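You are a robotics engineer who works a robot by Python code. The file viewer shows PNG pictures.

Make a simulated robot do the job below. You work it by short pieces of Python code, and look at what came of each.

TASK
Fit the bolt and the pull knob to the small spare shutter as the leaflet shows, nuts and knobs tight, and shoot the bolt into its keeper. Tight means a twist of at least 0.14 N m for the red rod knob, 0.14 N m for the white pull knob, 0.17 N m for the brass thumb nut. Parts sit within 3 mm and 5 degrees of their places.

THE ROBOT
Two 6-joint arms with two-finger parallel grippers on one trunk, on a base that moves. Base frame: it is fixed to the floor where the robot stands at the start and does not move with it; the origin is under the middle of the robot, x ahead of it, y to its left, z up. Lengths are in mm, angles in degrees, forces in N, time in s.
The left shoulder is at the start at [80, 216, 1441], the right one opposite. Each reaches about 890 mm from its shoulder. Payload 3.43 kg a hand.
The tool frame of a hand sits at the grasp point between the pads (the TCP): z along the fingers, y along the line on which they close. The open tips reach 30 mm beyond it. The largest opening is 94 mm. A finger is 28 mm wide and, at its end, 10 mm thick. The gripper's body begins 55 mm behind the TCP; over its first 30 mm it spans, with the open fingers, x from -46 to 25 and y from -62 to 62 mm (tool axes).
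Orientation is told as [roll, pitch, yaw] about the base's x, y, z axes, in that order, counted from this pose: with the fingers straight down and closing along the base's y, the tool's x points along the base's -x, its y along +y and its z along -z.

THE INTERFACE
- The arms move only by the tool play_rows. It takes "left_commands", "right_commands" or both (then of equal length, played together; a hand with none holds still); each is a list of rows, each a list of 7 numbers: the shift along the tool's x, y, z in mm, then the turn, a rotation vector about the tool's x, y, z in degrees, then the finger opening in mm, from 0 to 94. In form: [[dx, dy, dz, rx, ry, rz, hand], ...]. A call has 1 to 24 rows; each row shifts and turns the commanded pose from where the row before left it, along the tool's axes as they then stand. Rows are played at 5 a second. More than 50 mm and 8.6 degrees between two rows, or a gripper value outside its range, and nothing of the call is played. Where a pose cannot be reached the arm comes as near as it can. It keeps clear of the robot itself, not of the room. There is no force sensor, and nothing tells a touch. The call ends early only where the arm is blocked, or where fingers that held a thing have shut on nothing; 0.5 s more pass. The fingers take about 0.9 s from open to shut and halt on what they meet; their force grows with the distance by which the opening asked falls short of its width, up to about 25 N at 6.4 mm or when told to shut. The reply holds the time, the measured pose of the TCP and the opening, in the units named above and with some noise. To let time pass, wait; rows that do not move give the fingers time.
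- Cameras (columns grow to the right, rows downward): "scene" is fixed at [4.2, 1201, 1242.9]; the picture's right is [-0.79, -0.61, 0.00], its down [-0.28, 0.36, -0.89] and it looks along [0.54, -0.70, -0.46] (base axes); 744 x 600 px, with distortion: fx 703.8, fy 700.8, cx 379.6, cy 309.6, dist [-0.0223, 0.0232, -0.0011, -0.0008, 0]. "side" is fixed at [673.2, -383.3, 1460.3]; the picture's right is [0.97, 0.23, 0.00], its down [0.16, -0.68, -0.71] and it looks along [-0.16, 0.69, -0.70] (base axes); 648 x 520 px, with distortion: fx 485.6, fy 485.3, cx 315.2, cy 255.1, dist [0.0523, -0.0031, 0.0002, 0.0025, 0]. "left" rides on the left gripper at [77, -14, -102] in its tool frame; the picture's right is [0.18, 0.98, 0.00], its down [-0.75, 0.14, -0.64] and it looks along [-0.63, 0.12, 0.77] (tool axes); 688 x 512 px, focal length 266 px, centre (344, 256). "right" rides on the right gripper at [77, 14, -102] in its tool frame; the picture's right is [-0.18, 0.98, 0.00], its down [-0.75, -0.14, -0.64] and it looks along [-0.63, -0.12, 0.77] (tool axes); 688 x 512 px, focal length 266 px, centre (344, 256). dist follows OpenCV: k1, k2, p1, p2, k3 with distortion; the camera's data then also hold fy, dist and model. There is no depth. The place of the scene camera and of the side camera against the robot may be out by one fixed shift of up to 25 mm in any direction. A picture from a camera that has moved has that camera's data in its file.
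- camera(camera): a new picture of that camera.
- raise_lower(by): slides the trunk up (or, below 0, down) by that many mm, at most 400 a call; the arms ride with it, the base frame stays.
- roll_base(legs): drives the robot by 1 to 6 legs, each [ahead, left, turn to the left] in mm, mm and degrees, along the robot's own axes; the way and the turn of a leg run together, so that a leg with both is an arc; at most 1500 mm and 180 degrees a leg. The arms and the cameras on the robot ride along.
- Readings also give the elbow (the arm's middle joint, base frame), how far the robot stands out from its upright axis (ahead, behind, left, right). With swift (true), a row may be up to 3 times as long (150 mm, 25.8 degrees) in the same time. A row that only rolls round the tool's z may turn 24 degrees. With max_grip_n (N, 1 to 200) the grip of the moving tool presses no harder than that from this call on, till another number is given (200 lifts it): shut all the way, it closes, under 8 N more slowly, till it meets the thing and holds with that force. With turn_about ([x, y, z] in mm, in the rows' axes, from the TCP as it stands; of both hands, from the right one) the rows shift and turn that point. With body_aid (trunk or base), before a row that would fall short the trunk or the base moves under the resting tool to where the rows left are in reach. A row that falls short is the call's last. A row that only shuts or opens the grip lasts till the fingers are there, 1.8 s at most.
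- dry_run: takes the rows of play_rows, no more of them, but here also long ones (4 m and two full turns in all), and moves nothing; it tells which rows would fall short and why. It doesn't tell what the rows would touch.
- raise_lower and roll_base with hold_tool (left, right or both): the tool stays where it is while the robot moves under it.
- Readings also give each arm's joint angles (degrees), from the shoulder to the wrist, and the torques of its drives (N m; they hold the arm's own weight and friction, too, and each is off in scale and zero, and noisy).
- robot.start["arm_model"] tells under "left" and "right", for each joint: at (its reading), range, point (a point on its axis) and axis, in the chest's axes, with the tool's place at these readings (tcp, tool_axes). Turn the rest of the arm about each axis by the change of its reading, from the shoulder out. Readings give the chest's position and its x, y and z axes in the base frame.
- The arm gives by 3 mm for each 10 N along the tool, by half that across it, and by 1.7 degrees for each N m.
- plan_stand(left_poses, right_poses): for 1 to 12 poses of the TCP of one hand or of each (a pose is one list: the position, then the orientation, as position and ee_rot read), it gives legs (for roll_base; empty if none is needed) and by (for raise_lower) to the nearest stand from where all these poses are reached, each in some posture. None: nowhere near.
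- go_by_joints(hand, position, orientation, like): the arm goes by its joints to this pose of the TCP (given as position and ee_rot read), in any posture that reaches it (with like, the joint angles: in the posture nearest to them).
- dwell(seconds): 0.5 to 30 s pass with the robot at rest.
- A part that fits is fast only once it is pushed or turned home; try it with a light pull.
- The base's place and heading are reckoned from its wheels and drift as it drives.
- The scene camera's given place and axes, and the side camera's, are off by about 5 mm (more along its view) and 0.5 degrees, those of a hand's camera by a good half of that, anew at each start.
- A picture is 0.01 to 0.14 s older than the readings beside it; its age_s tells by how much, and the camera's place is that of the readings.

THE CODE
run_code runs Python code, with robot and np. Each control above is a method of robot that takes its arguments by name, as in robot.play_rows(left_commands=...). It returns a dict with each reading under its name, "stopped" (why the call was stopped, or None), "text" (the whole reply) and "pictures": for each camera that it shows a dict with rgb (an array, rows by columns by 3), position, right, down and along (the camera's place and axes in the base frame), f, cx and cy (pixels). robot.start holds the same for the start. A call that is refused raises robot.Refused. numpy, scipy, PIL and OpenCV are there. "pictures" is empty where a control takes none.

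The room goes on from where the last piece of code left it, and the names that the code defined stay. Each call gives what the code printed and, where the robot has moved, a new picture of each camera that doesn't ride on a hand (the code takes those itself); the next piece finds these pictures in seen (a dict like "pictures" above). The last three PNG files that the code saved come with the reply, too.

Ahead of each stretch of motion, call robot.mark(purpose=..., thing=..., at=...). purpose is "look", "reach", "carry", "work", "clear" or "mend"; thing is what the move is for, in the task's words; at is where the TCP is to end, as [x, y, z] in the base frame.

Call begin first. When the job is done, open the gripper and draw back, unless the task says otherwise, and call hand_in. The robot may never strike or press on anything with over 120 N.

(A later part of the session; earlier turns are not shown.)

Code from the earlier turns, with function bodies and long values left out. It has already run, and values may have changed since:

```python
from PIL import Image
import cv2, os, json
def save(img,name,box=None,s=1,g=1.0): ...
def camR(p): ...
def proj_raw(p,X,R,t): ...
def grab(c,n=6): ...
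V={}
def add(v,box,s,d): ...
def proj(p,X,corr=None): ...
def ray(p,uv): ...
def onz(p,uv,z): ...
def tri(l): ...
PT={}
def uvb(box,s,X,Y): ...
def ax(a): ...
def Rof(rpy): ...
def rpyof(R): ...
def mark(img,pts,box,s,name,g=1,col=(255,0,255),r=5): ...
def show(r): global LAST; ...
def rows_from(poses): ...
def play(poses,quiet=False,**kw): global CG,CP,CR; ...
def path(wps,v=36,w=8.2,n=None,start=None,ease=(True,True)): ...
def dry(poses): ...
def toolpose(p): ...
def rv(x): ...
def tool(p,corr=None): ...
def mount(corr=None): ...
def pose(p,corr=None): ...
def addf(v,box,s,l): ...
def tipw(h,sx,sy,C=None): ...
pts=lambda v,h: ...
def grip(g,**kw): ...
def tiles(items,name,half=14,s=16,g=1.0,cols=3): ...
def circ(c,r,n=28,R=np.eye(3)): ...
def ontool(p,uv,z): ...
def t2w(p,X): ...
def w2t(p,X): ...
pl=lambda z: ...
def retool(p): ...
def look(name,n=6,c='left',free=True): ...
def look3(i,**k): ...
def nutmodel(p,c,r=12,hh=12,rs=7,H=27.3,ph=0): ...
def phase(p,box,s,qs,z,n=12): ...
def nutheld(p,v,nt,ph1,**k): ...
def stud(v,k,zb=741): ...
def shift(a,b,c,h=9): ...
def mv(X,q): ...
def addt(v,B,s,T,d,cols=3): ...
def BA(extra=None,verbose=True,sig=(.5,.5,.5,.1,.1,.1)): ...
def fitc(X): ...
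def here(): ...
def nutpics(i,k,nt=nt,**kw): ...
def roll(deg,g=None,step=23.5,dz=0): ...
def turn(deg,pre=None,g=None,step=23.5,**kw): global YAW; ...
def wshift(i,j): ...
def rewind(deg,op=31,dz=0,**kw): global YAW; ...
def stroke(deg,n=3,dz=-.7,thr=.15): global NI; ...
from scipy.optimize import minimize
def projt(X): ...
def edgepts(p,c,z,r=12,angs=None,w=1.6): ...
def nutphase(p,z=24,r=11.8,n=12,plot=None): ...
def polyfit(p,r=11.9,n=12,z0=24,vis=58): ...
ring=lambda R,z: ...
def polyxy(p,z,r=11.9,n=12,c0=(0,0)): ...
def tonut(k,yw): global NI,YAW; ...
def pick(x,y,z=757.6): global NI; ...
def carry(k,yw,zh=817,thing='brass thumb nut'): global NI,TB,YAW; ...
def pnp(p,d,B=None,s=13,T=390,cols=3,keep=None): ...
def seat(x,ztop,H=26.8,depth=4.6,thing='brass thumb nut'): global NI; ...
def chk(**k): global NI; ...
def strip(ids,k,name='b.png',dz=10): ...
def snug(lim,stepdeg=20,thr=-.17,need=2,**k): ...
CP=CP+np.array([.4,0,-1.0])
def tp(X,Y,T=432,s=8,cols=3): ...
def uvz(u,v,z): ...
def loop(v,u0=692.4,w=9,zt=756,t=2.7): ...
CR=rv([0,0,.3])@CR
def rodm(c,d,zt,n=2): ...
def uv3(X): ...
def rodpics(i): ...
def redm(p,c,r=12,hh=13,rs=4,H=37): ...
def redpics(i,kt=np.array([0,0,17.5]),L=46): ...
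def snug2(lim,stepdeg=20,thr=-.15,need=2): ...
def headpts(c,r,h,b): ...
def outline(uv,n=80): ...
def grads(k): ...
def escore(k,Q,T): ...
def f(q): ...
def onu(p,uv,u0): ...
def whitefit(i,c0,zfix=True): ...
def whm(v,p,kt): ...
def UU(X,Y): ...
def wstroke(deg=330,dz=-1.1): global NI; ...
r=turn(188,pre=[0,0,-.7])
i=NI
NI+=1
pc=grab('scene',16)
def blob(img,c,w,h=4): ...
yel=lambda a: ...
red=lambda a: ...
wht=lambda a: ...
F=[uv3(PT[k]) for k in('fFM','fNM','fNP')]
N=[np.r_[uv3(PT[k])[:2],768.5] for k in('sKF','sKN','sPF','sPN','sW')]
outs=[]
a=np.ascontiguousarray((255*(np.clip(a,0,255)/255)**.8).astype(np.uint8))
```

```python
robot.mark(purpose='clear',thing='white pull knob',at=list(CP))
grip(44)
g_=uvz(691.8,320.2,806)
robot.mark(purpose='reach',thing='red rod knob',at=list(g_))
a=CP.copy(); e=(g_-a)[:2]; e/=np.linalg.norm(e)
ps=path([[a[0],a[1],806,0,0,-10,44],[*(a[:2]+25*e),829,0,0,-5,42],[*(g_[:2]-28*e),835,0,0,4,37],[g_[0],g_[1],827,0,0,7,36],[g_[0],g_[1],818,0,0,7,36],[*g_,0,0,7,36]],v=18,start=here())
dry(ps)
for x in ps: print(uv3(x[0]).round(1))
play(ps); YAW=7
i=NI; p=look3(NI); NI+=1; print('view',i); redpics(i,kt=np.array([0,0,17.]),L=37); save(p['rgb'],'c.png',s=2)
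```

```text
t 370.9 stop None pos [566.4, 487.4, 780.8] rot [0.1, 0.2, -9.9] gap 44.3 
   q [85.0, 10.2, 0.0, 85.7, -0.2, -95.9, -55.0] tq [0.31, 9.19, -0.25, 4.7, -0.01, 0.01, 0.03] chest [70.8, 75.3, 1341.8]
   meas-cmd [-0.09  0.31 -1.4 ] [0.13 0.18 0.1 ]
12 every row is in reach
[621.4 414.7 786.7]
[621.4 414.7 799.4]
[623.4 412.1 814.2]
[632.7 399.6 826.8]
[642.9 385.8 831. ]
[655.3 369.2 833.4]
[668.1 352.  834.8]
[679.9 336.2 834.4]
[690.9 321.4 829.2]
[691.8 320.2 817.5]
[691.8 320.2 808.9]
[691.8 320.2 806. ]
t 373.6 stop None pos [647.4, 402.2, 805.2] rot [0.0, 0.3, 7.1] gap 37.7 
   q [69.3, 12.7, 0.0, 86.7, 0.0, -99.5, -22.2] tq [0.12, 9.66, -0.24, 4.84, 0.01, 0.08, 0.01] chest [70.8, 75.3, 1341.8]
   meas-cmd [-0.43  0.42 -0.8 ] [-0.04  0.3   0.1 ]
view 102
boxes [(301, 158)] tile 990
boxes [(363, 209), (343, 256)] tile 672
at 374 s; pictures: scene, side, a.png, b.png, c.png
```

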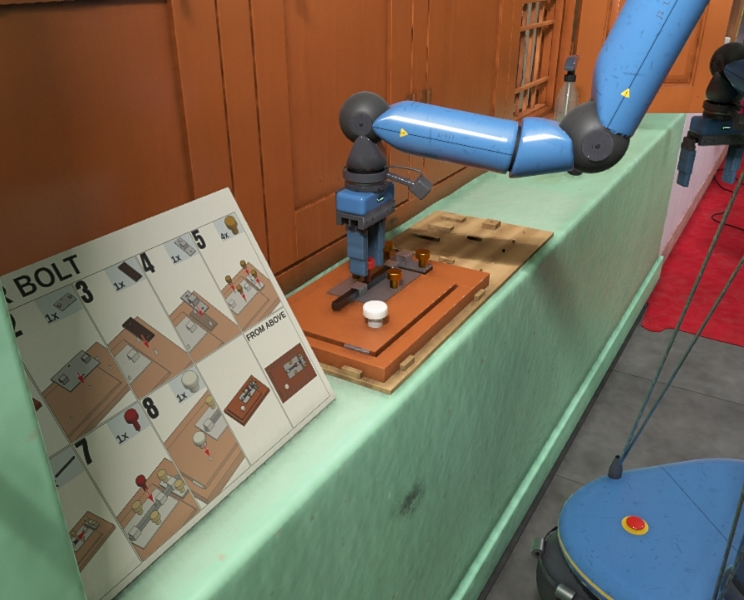

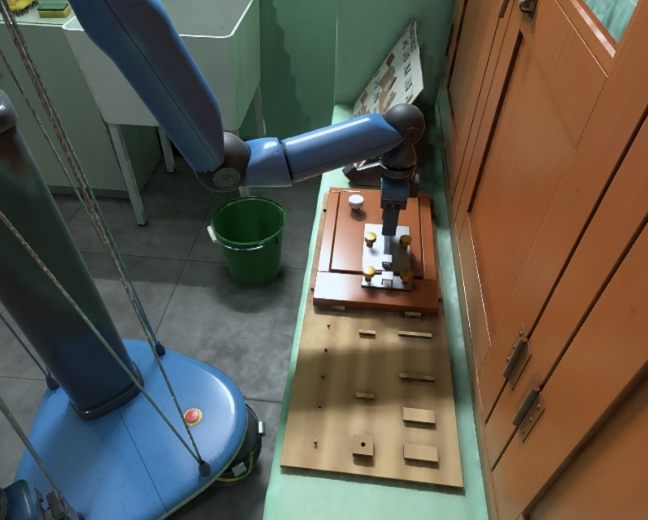

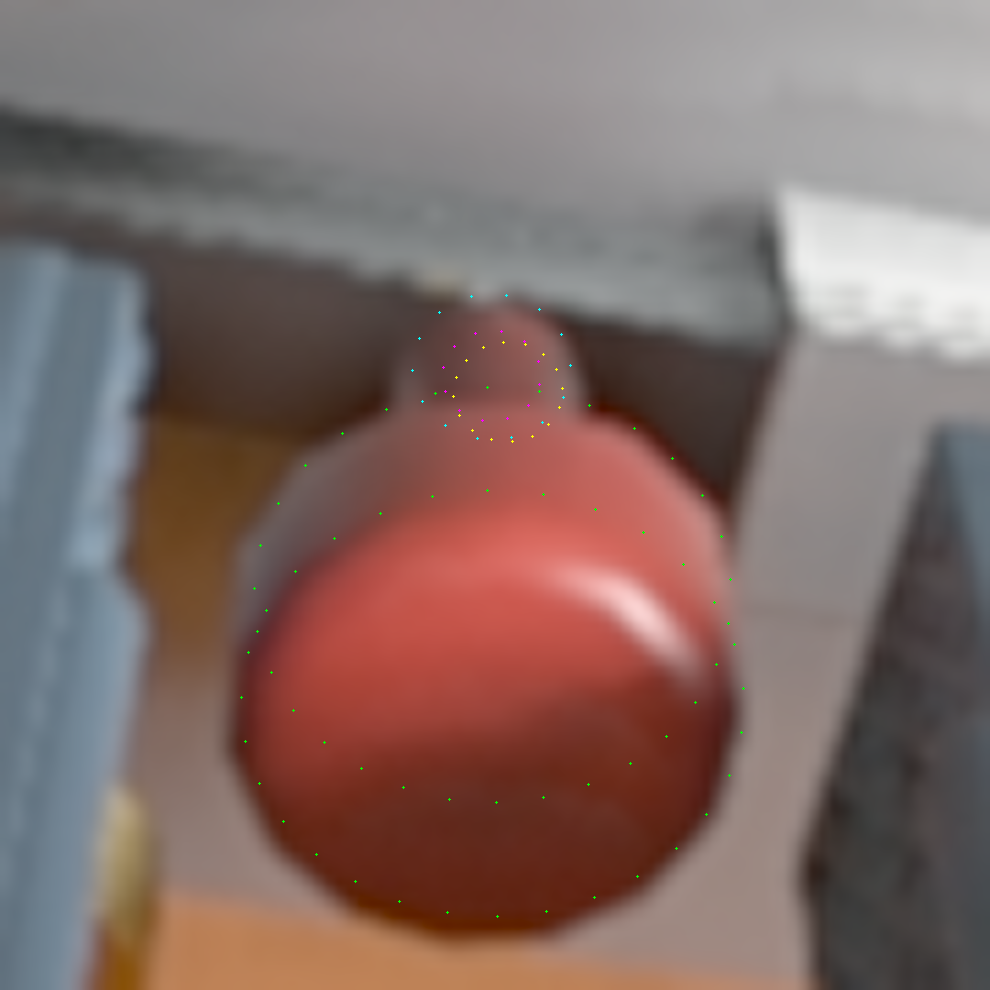

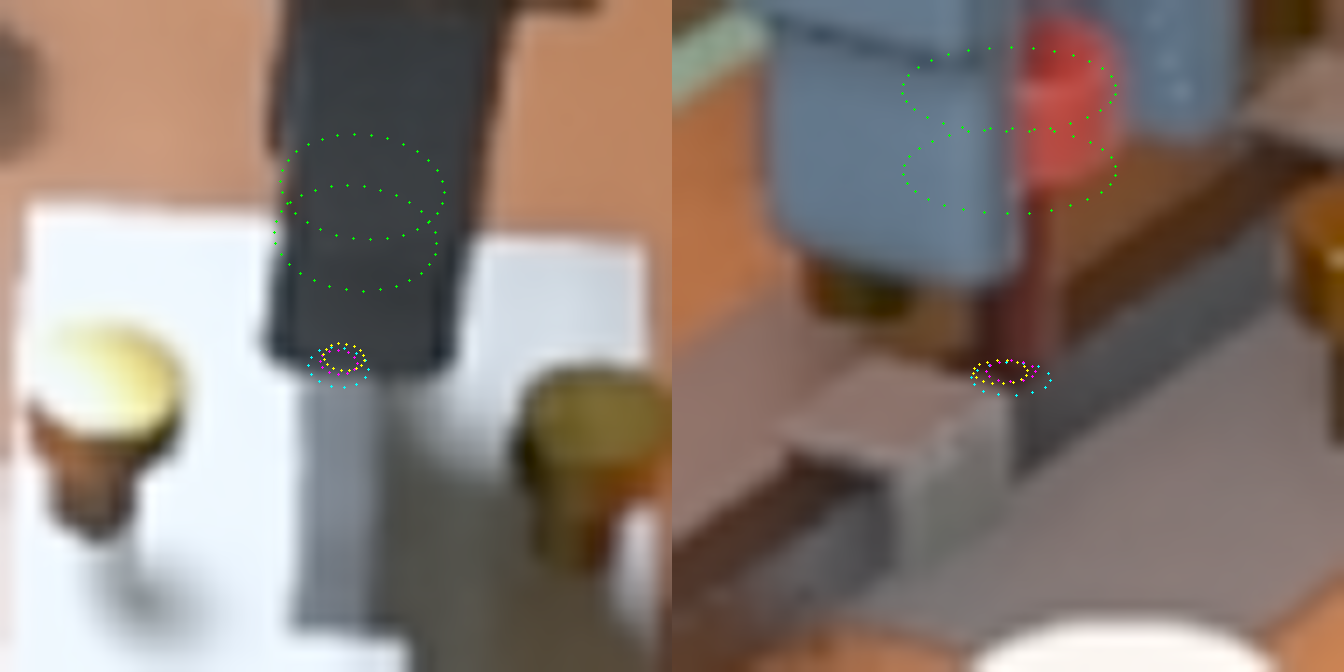

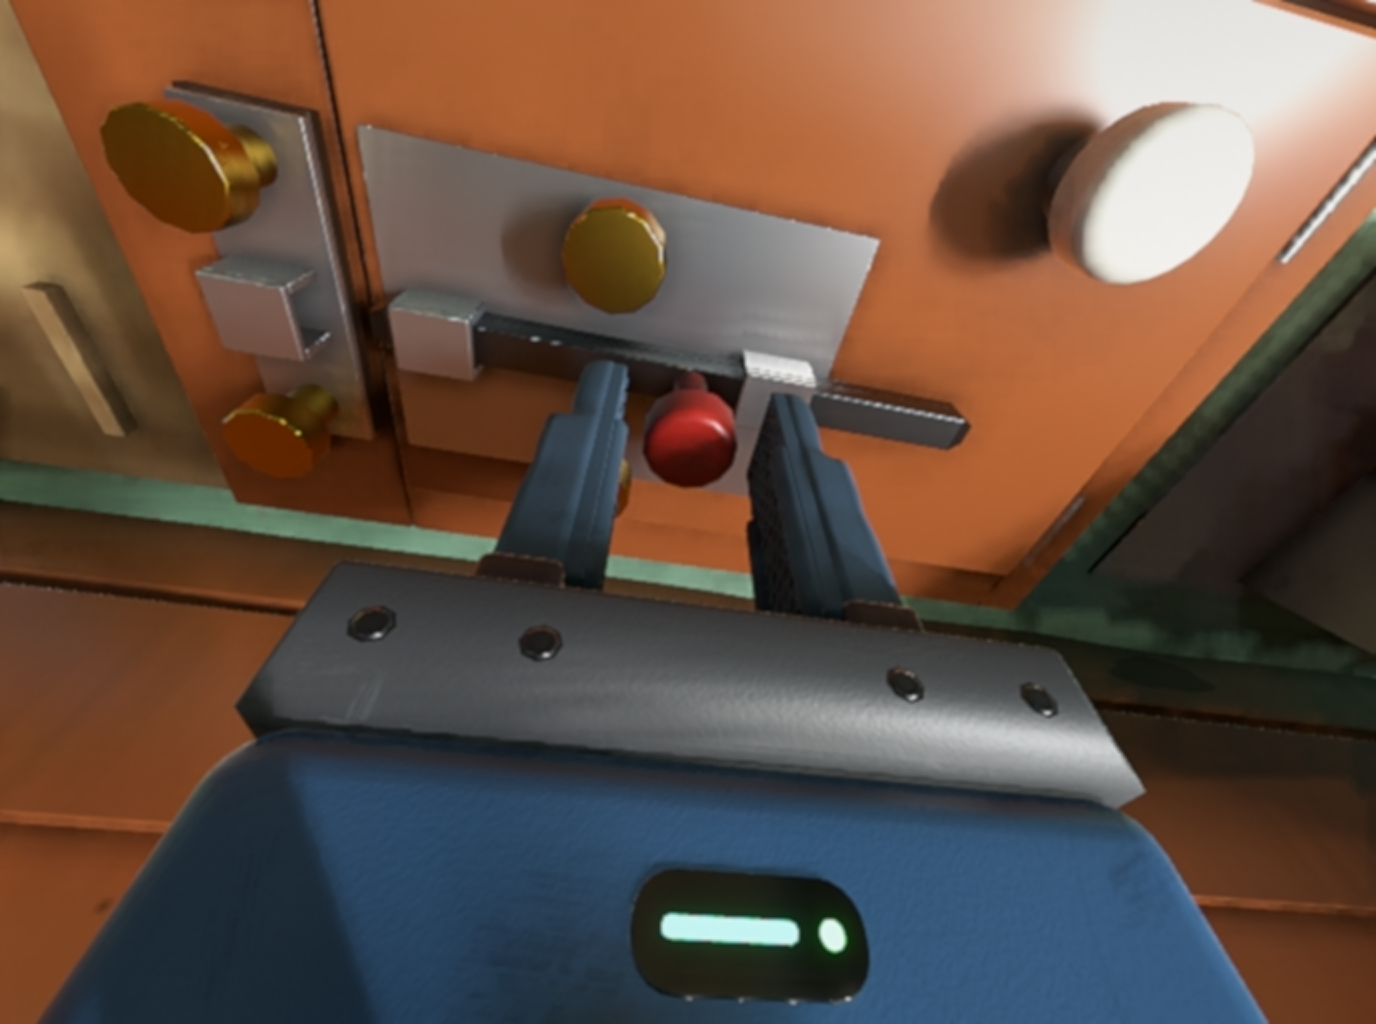

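```python
for k in('KN','KF','PN','PF'): PT['t'+k]=np.r_[PT['s'+k][:2],768.5]
def fit_tops(i,ks=('tKN','tKF','tPN'),corners=()):
    k='l%d'%i; p=V[k]; ob=[]
    for n in ks:
        Q,T=outline(proj(p,circ(PT[n],11.6,48)),60)
        G=[np.array([x,y],float) for x in np.arange(-4,4.1,1) for y in np.arange(-4,4.1,1)]; g=G[int(np.argmax([escore(k,Q+g,T) for g in G]))]
        o=minimize(lambda o:-escore(k,Q+o,T),g,method='Nelder-Mead',options=dict(initial_simplex=g+np.r_[np.zeros((1,2)),np.eye(2)*.5])).x; print(n,o); ob.append((n,proj(p,PT[n])[0]+o,Q+o))
    return ob
p=V['l102']; ob=fit_tops(102)
TB=tiles([(p,proj(p,PT[x])[0],[proj(p,PT[x])]) for x in('PNP2','PNM2','KNP2')],'a.png',half=15,s=13,g=.8)
tiles([(p,u,[Q[::2]]) for n,u,Q in ob],'b.png',half=40,s=5,g=.8)
```

```text
tKN [-1.8  -2.75]
tKF [-1.12 -0.26]
tPN [-0.36 -0.39]
boxes [(425, 104), (163, 49), (135, 46)] tile 390
boxes [(42, 46), (94, 183), (266, 92)] tile 400
at 374 s; pictures: a.png, b.png
```

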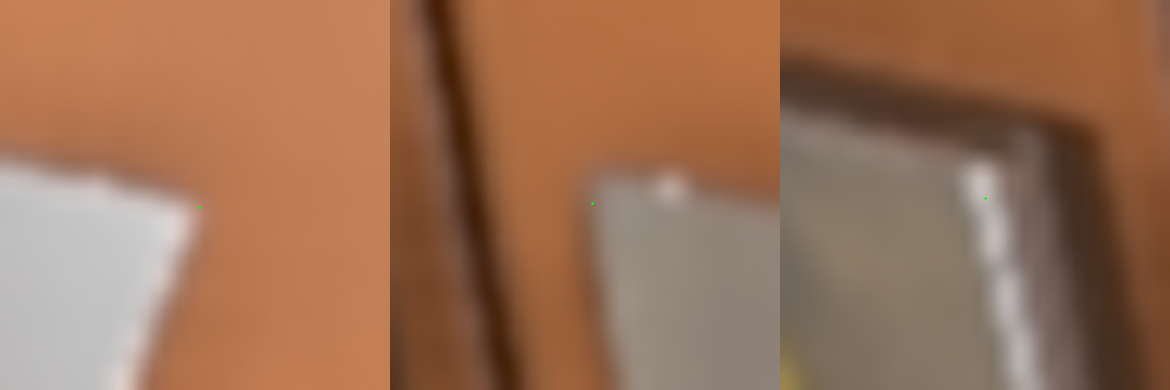

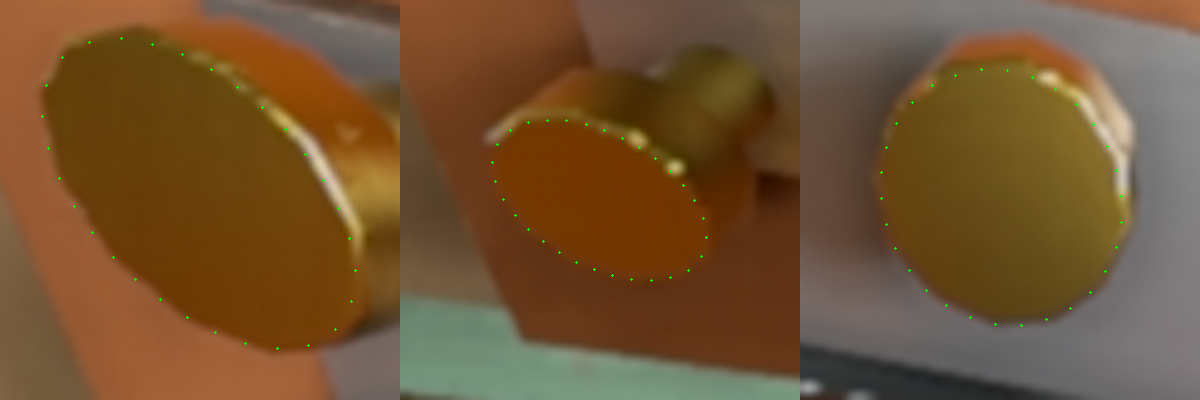

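```python
e_=uvz(691.8,266.3,806)
robot.mark(purpose='work',thing='bolt (shoot it into its keeper by the red rod knob)',at=list(e_))
m_=uvz(691.8,297.5,806)
play([(CP.copy(),CR.copy(),0)]+path([[*m_,0,0,7,0]],v=6,start=[*CP,0,0,7,0]))
i=NI; p=look3(NI,free=False); NI+=1; print('view',i); save(p['rgb'],'c.png',box=(40,20,500,280),s=3,g=.8)
```

```text
t 376.6 stop None pos [650.5, 379.4, 805.0] rot [0.0, 0.2, 7.1] gap 23.5 
   q [66.4, 11.3, 0.0, 88.5, 0.0, -100.0, -19.3] tq [0.51, 10.5, -0.2, 5.15, 0.02, 0.0, -0.05] chest [70.9, 75.4, 1341.8]
   meas-cmd [-0.09  0.15 -1.  ] [-0.02  0.2   0.1 ]
view 103
at 377 s; pictures: scene, side, c.png
```

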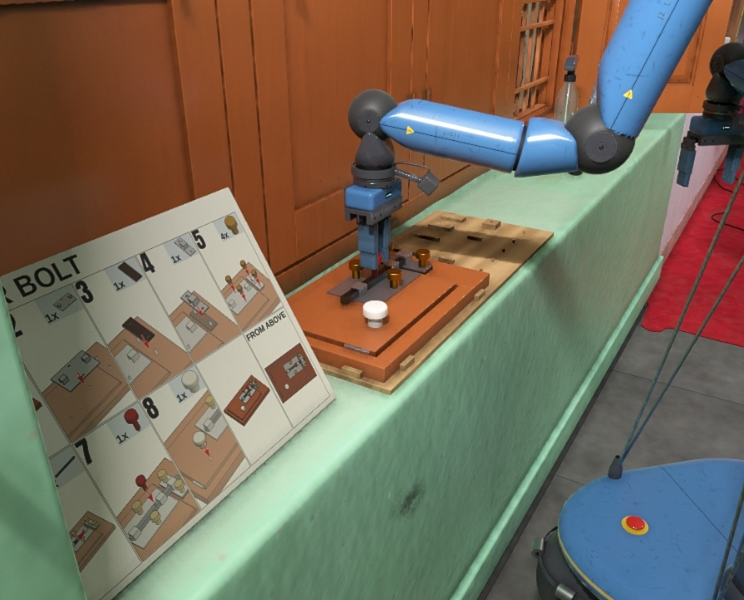

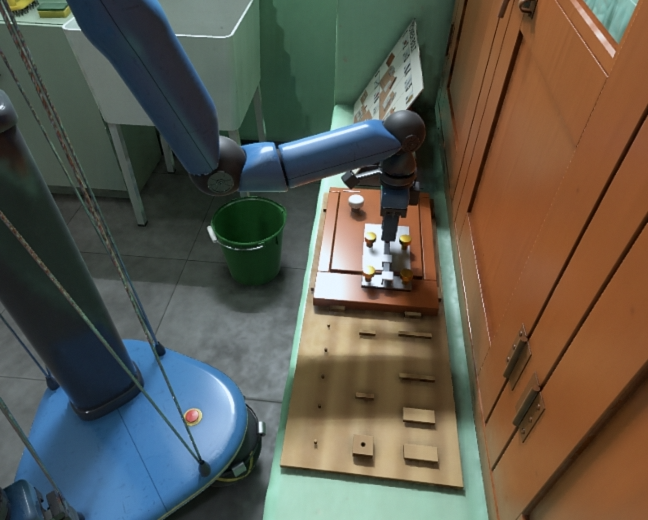

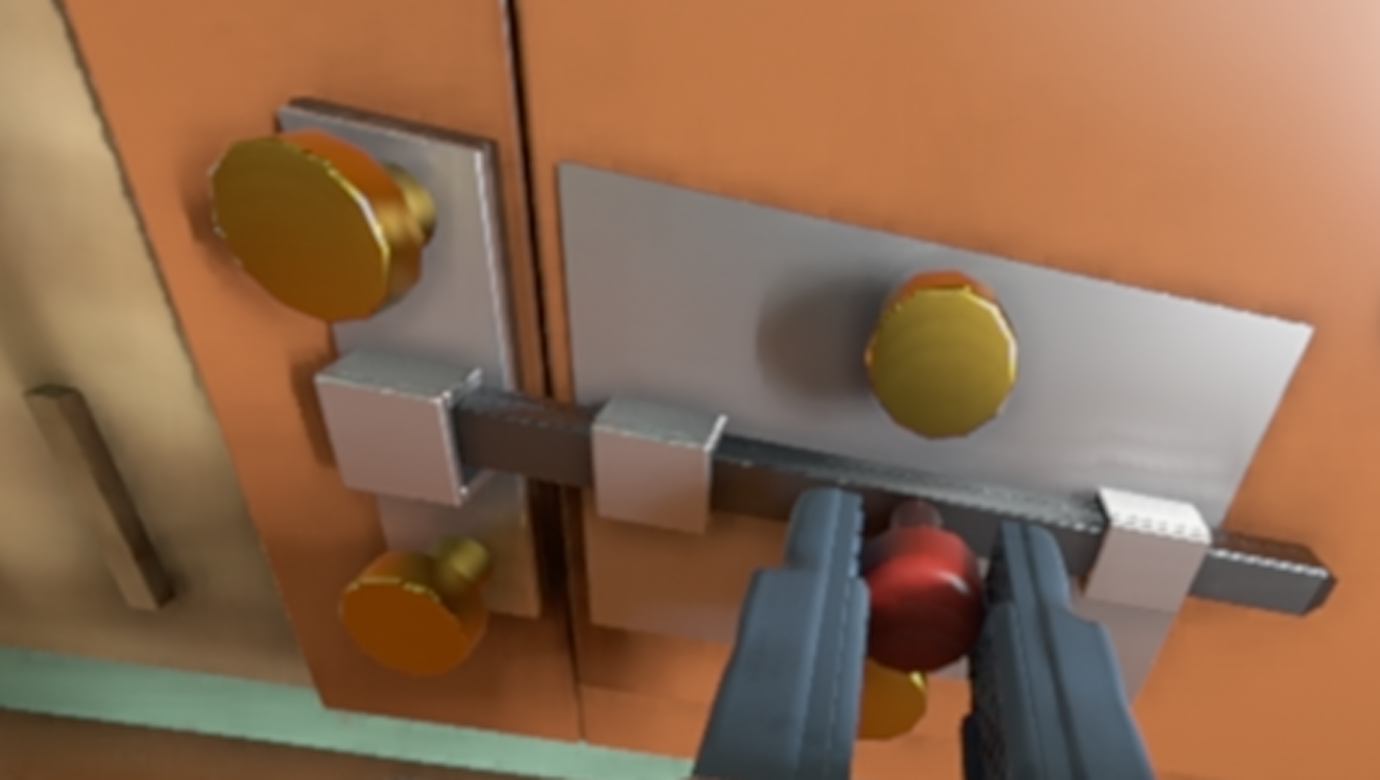

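```python
e_=uvz(691.8,266.6,806)
play(path([[*e_,0,0,7,0]],v=7,start=here()))
i=NI; p=look3(NI,free=False); NI+=1; print('view',i)
ob=fit_tops(i)
print('tool',uv3(tool(p)[1]))
mark(p['rgb'],list(proj(p,np.array([uvz(u,v,z) for u,v,z in[(689.3,172.2,749.5),(695.5,172.2,749.5),(689.3,362.2,749.5),(695.5,362.2,749.5),(692.3,267.2,789)]]))),(80,20,540,280),3,'c.png',g=.8);
redpics(i,kt=np.array([0,0,16.]),L=37)
```

```text
t 378.1 stop None pos [654.0, 349.4, 805.0] rot [0.0, 0.3, 7.1] gap 23.5 
   q [62.4, 9.8, 0.0, 90.6, 0.0, -100.6, -15.4] tq [-0.22, 9.44, -0.14, 5.21, -0.04, -0.06, 0.0] chest [71.0, 75.5, 1341.8]
   meas-cmd [-0.34  0.82 -1.  ] [-0.04  0.3   0.1 ]
view 104
tKN [ 0.43 -1.98]
tKF [ 1.08 -0.47]
tPN [ 0.81 -0.9 ]
tool [691.53 267.26 805.05]
boxes [(301, 158)] tile 990
boxes [(363, 226), (360, 244)] tile 672
at 378 s; pictures: scene, side, c.png, a.png, b.png
```

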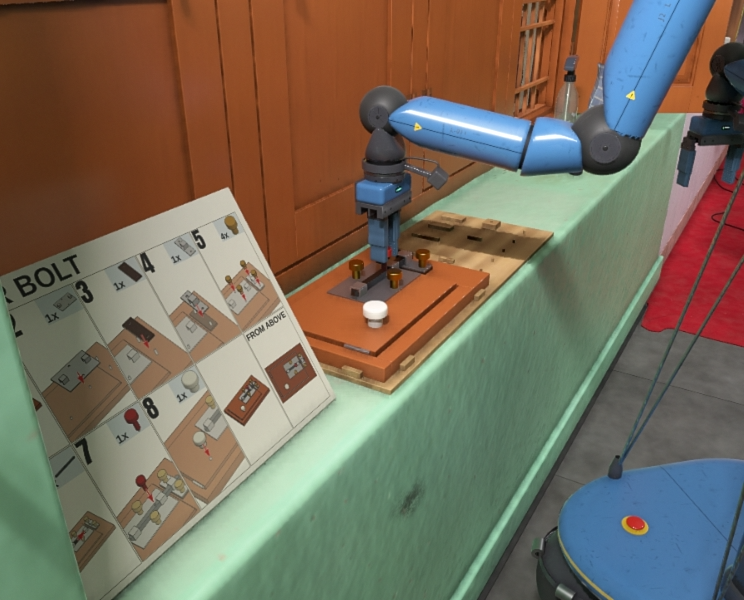

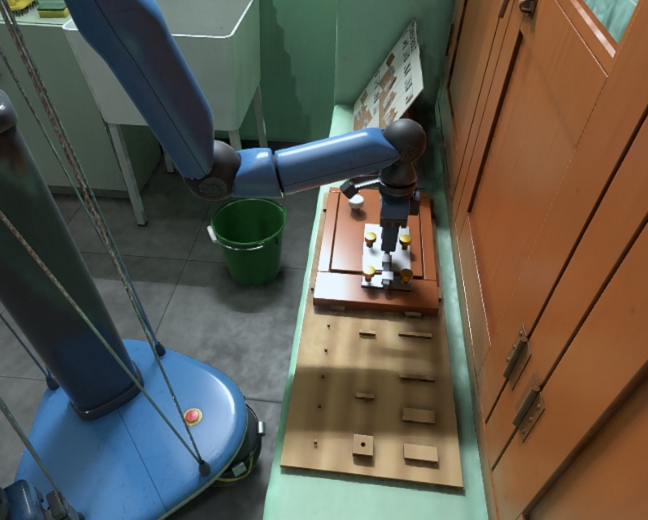

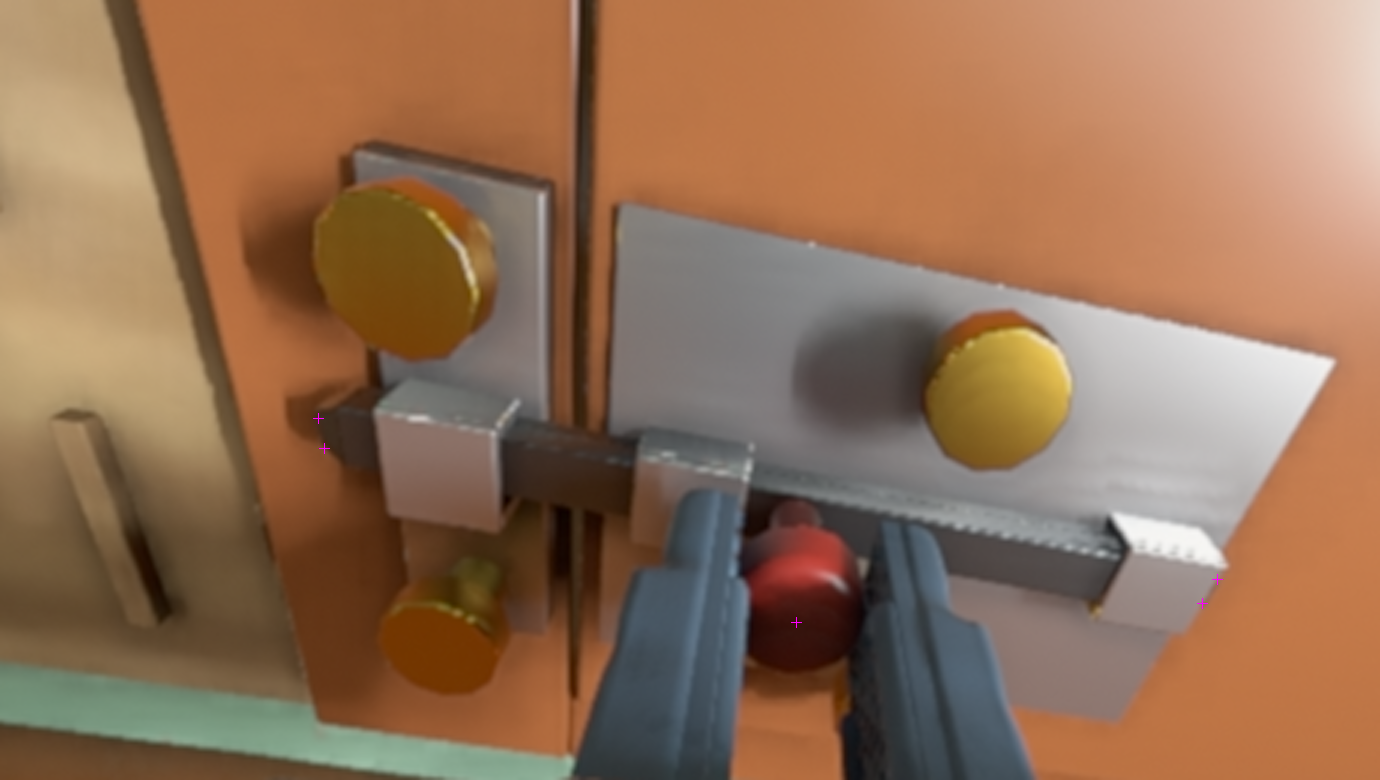

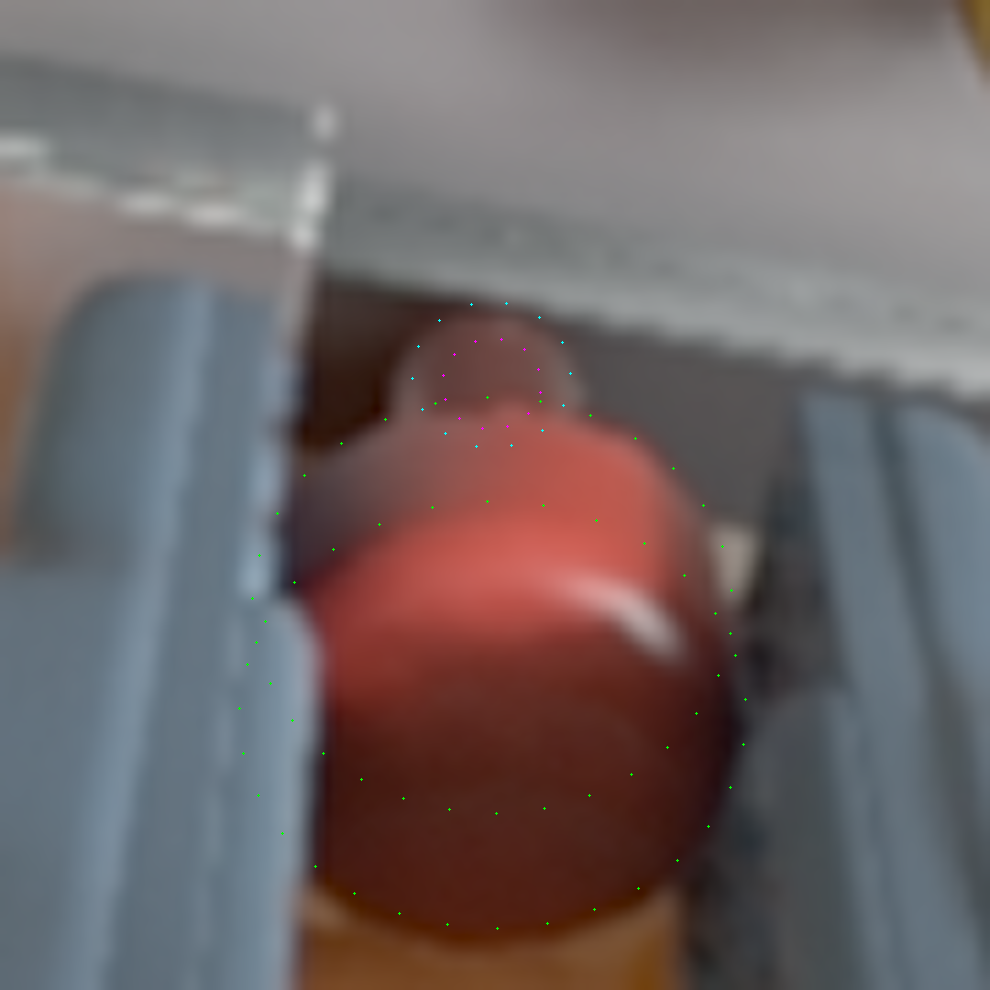

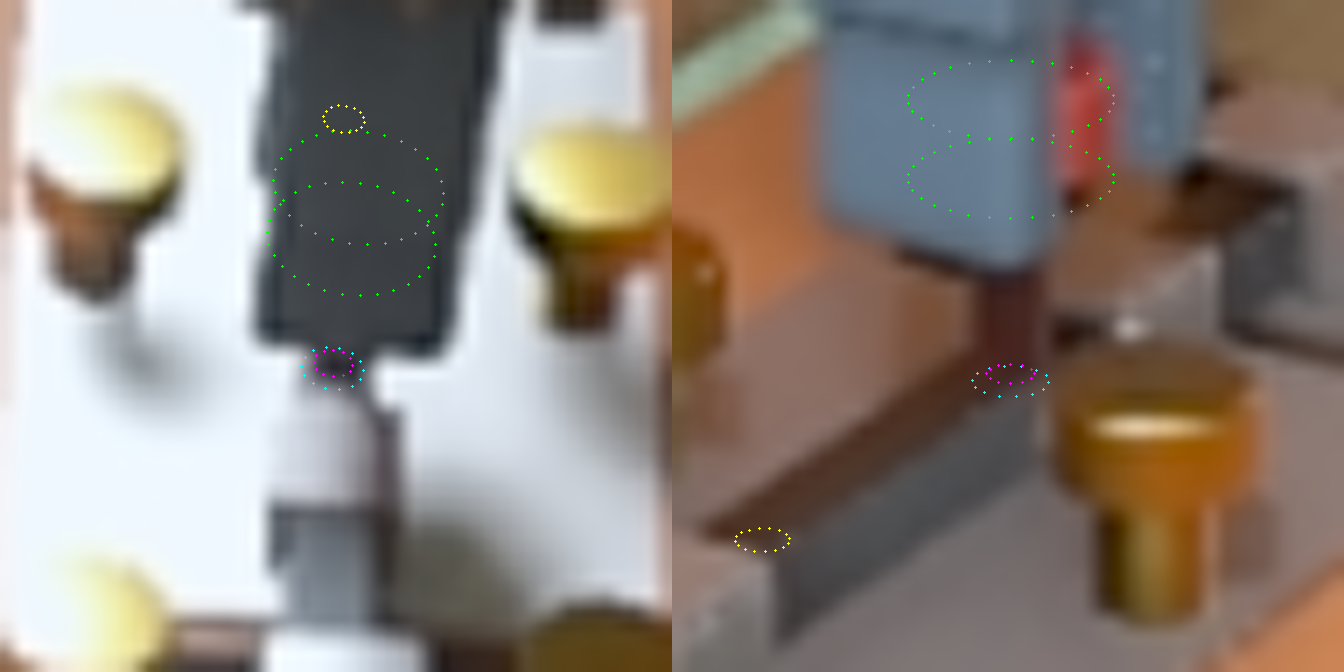

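```python
h_=uvz(540,255,866)
robot.mark(purpose='clear',thing='red rod knob',at=list(h_))
a=CP.copy(); e=(h_-a)[:2]; e/=np.linalg.norm(e)
ps=[(CP.copy(),CR.copy(),36)]+path([[a[0],a[1],828,0,0,7,44],[*(a[:2]+35*e),855,0,0,7,62],[*h_,0,0,7,90]],v=28,start=[*CP,0,0,7,36])
dry(ps); play(ps)
i=NI; p=look3(NI); NI+=1; print('view',i)
save(p['rgb'],'a.png',s=2,g=.8); save(V['s%d'%i]['rgb'],'b.png',box=(300,170,460,330),s=7,g=.8); save(V['c%d'%i]['rgb'],'c.png',box=(280,220,500,400),s=6,g=.8)
```

```text
10 every row is in reach
t 381.5 stop None pos [503.8, 317.7, 866.5] rot [-0.1, -0.1, 7.1] gap 89.0 
   q [68.9, -12.0, 0.0, 125.5, 0.2, -113.4, -21.8] tq [0.36, 3.37, -0.28, 4.43, 0.01, 0.05, 0.01] chest [70.7, 75.3, 1341.8]
   meas-cmd [-1.27 -0.94  0.5 ] [-0.09 -0.11  0.1 ]
view 105
at 382 s; pictures: scene, side, a.png, b.png, c.png
```

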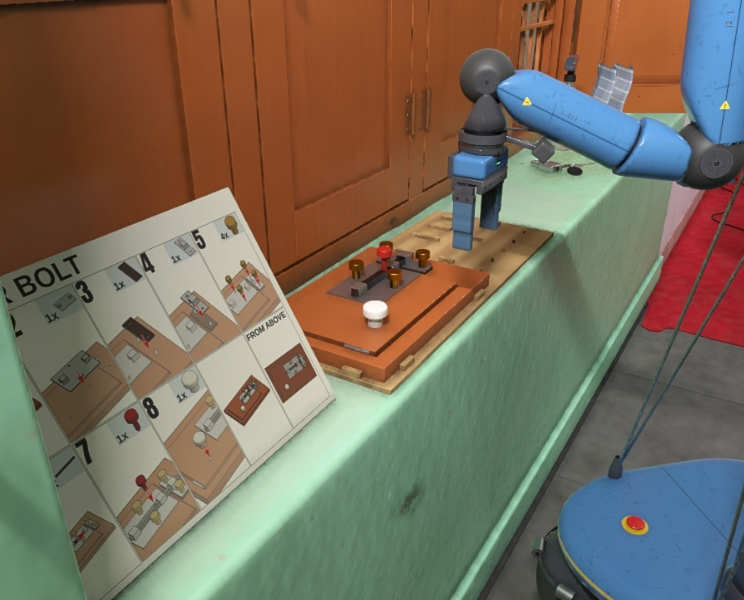

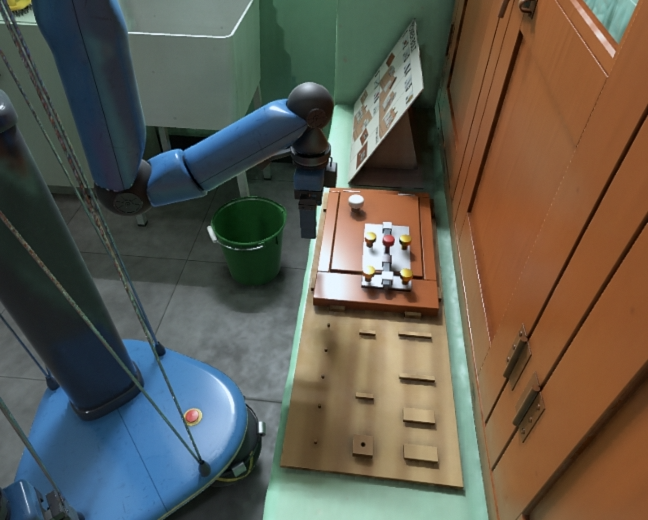

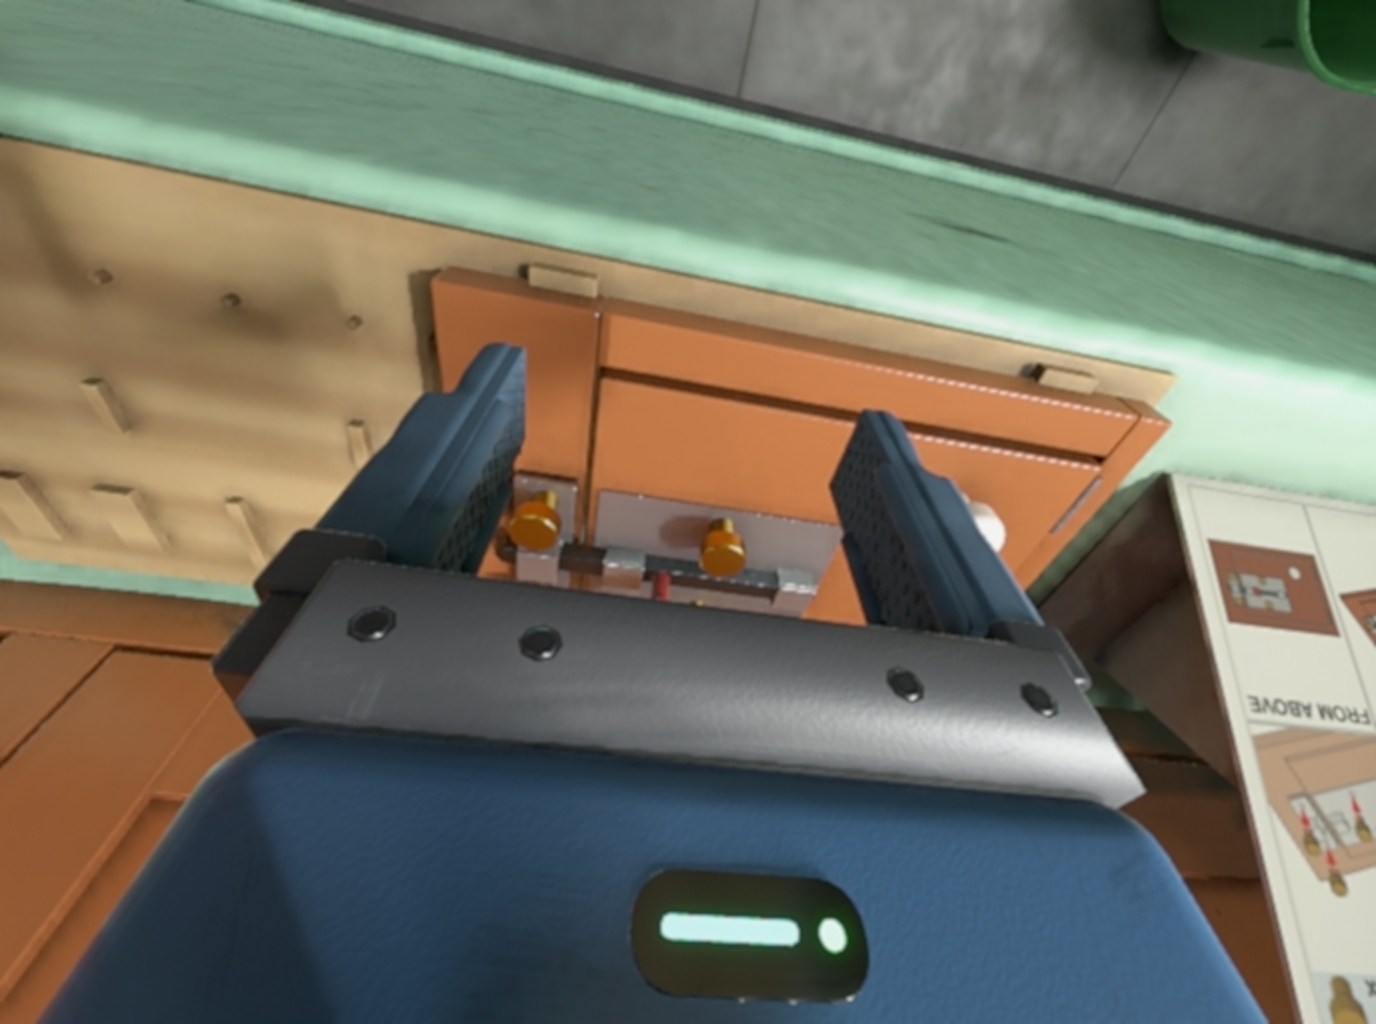

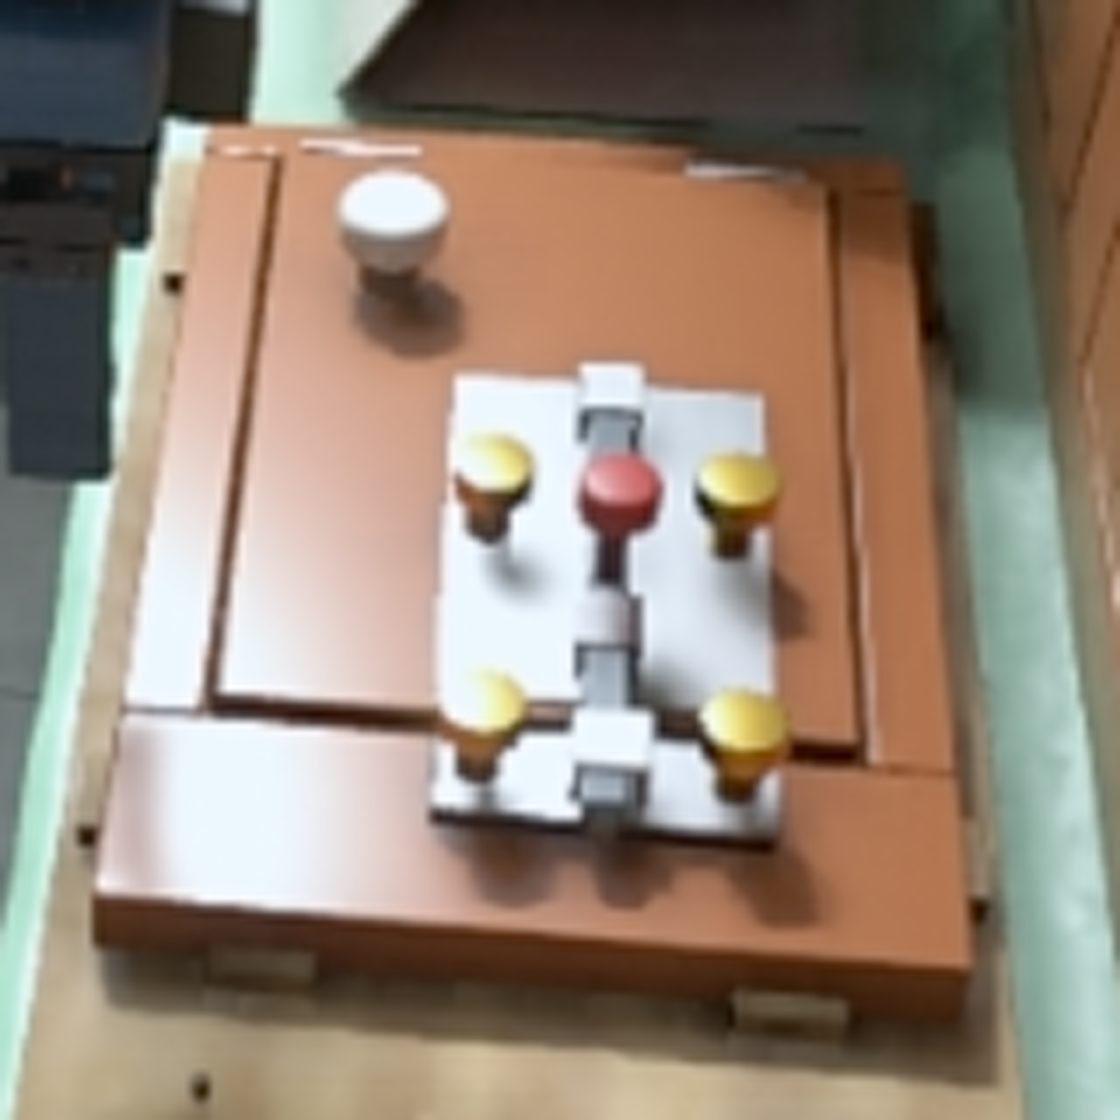

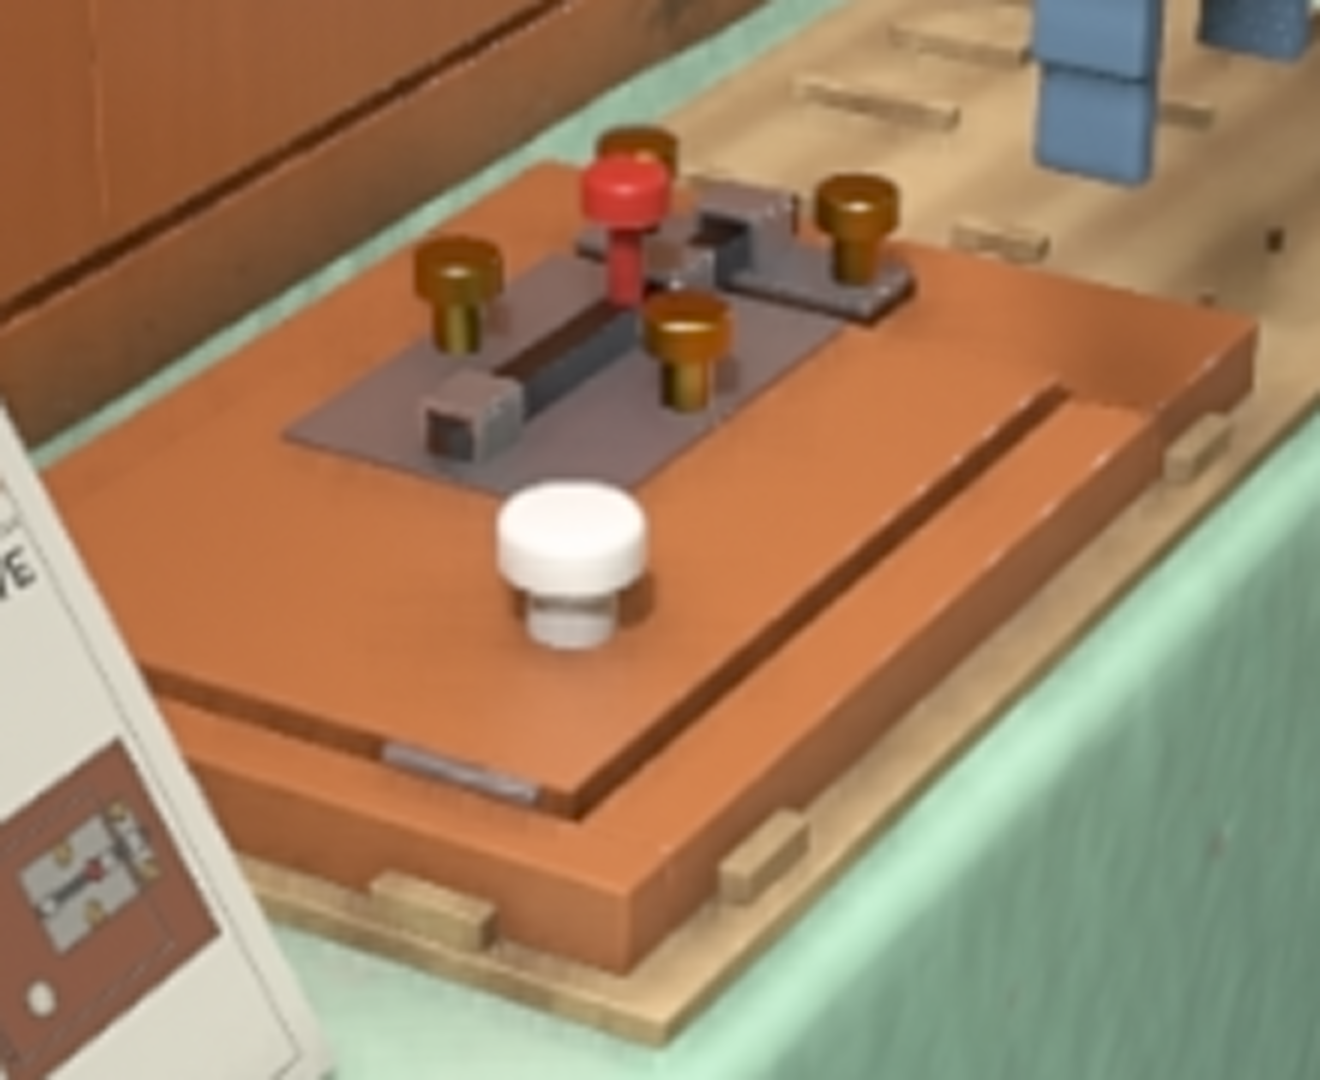

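```python
def rk(v,vv): return proj(V[v],headpts(uvz(692.3,vv,789.3),12,14,2.5))
for v in('s105','c105'):
    vs=np.arange(260,274,.25); print(v,vs[int(np.argmax([escore(v,*outline(rk(v,x))) for x in vs]))])
tiles([(V[v],proj(V[v],uvz(692.3,267.2,770))[0],[outline(rk(v,267.2),30)[0],proj(V[v],circ(uvz(692.3,267.2,751.8),4.5,12))]) for v in('s105','c105','l105')],'a.png',half=22,s=10,cols=3,g=.8)
print('leaflet px shift since view 88',shift(V['c88'],V['c105'],(290,372),20))
Image.fromarray(np.hstack([np.asarray(V['scene0']['rgb']),np.asarray(V['c105']['rgb'])]).clip(0,255).astype(np.uint8)).save('b.png')
```

```text
s105 268.75
c105 260.25
boxes [(366, 223), (361, 238), (308, 278)] tile 440
leaflet px shift since view 88 [ 0. -0.]
at 382 s; pictures: a.png, b.png
```

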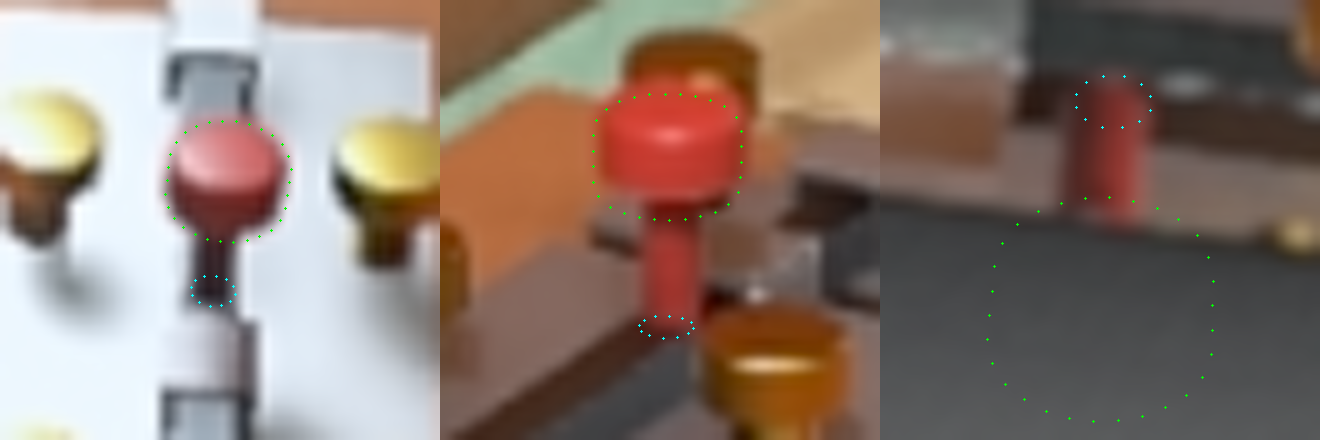

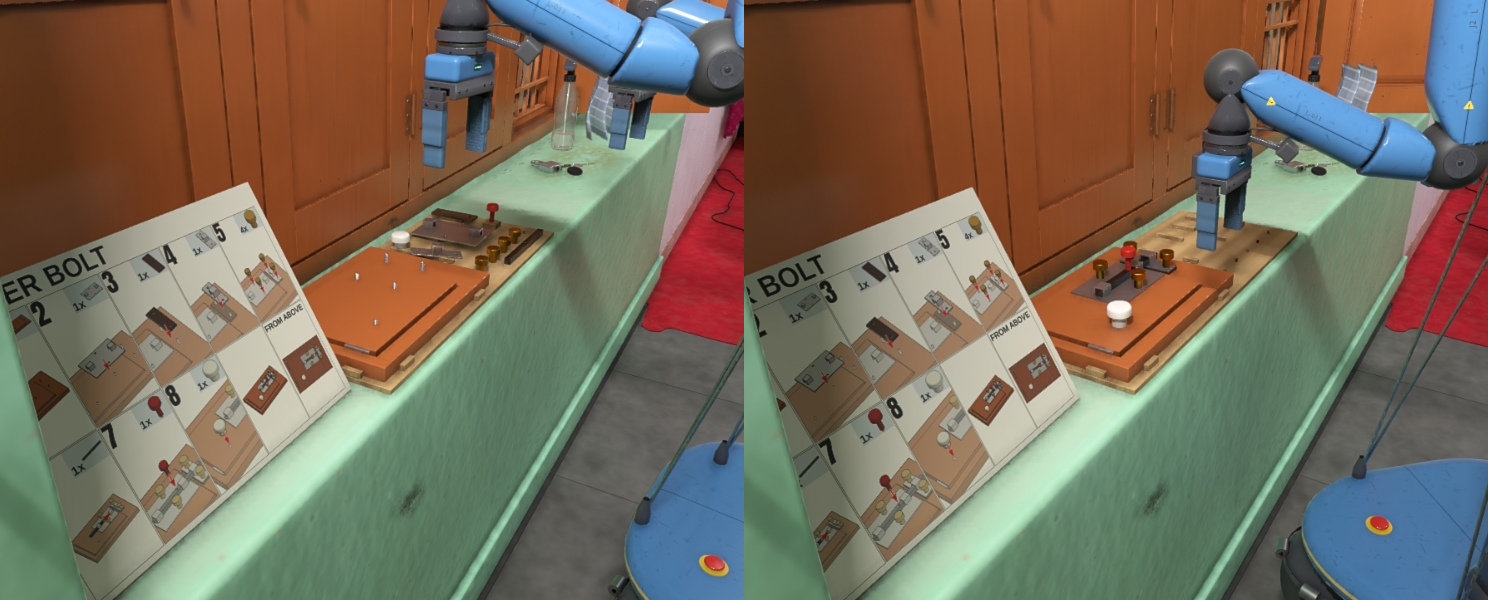

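```python
f=lambda q:-sum(escore(v,*outline(proj(V[v],headpts(uvz(q[0],q[1],q[2]),11.7,14,2.5)))) for v in('s105','c105'))
q0=np.array([692.3,266.5,792.]); print(minimize(f,q0,method='Nelder-Mead',options=dict(initial_simplex=q0+np.r_[np.zeros((1,3)),np.eye(3)])).x)
```

```text
[691.48 265.38 792.43]
at 382 s; pictures: none, as the robot has not moved
```

Request:
hand_in()

```text
Handed in.
```

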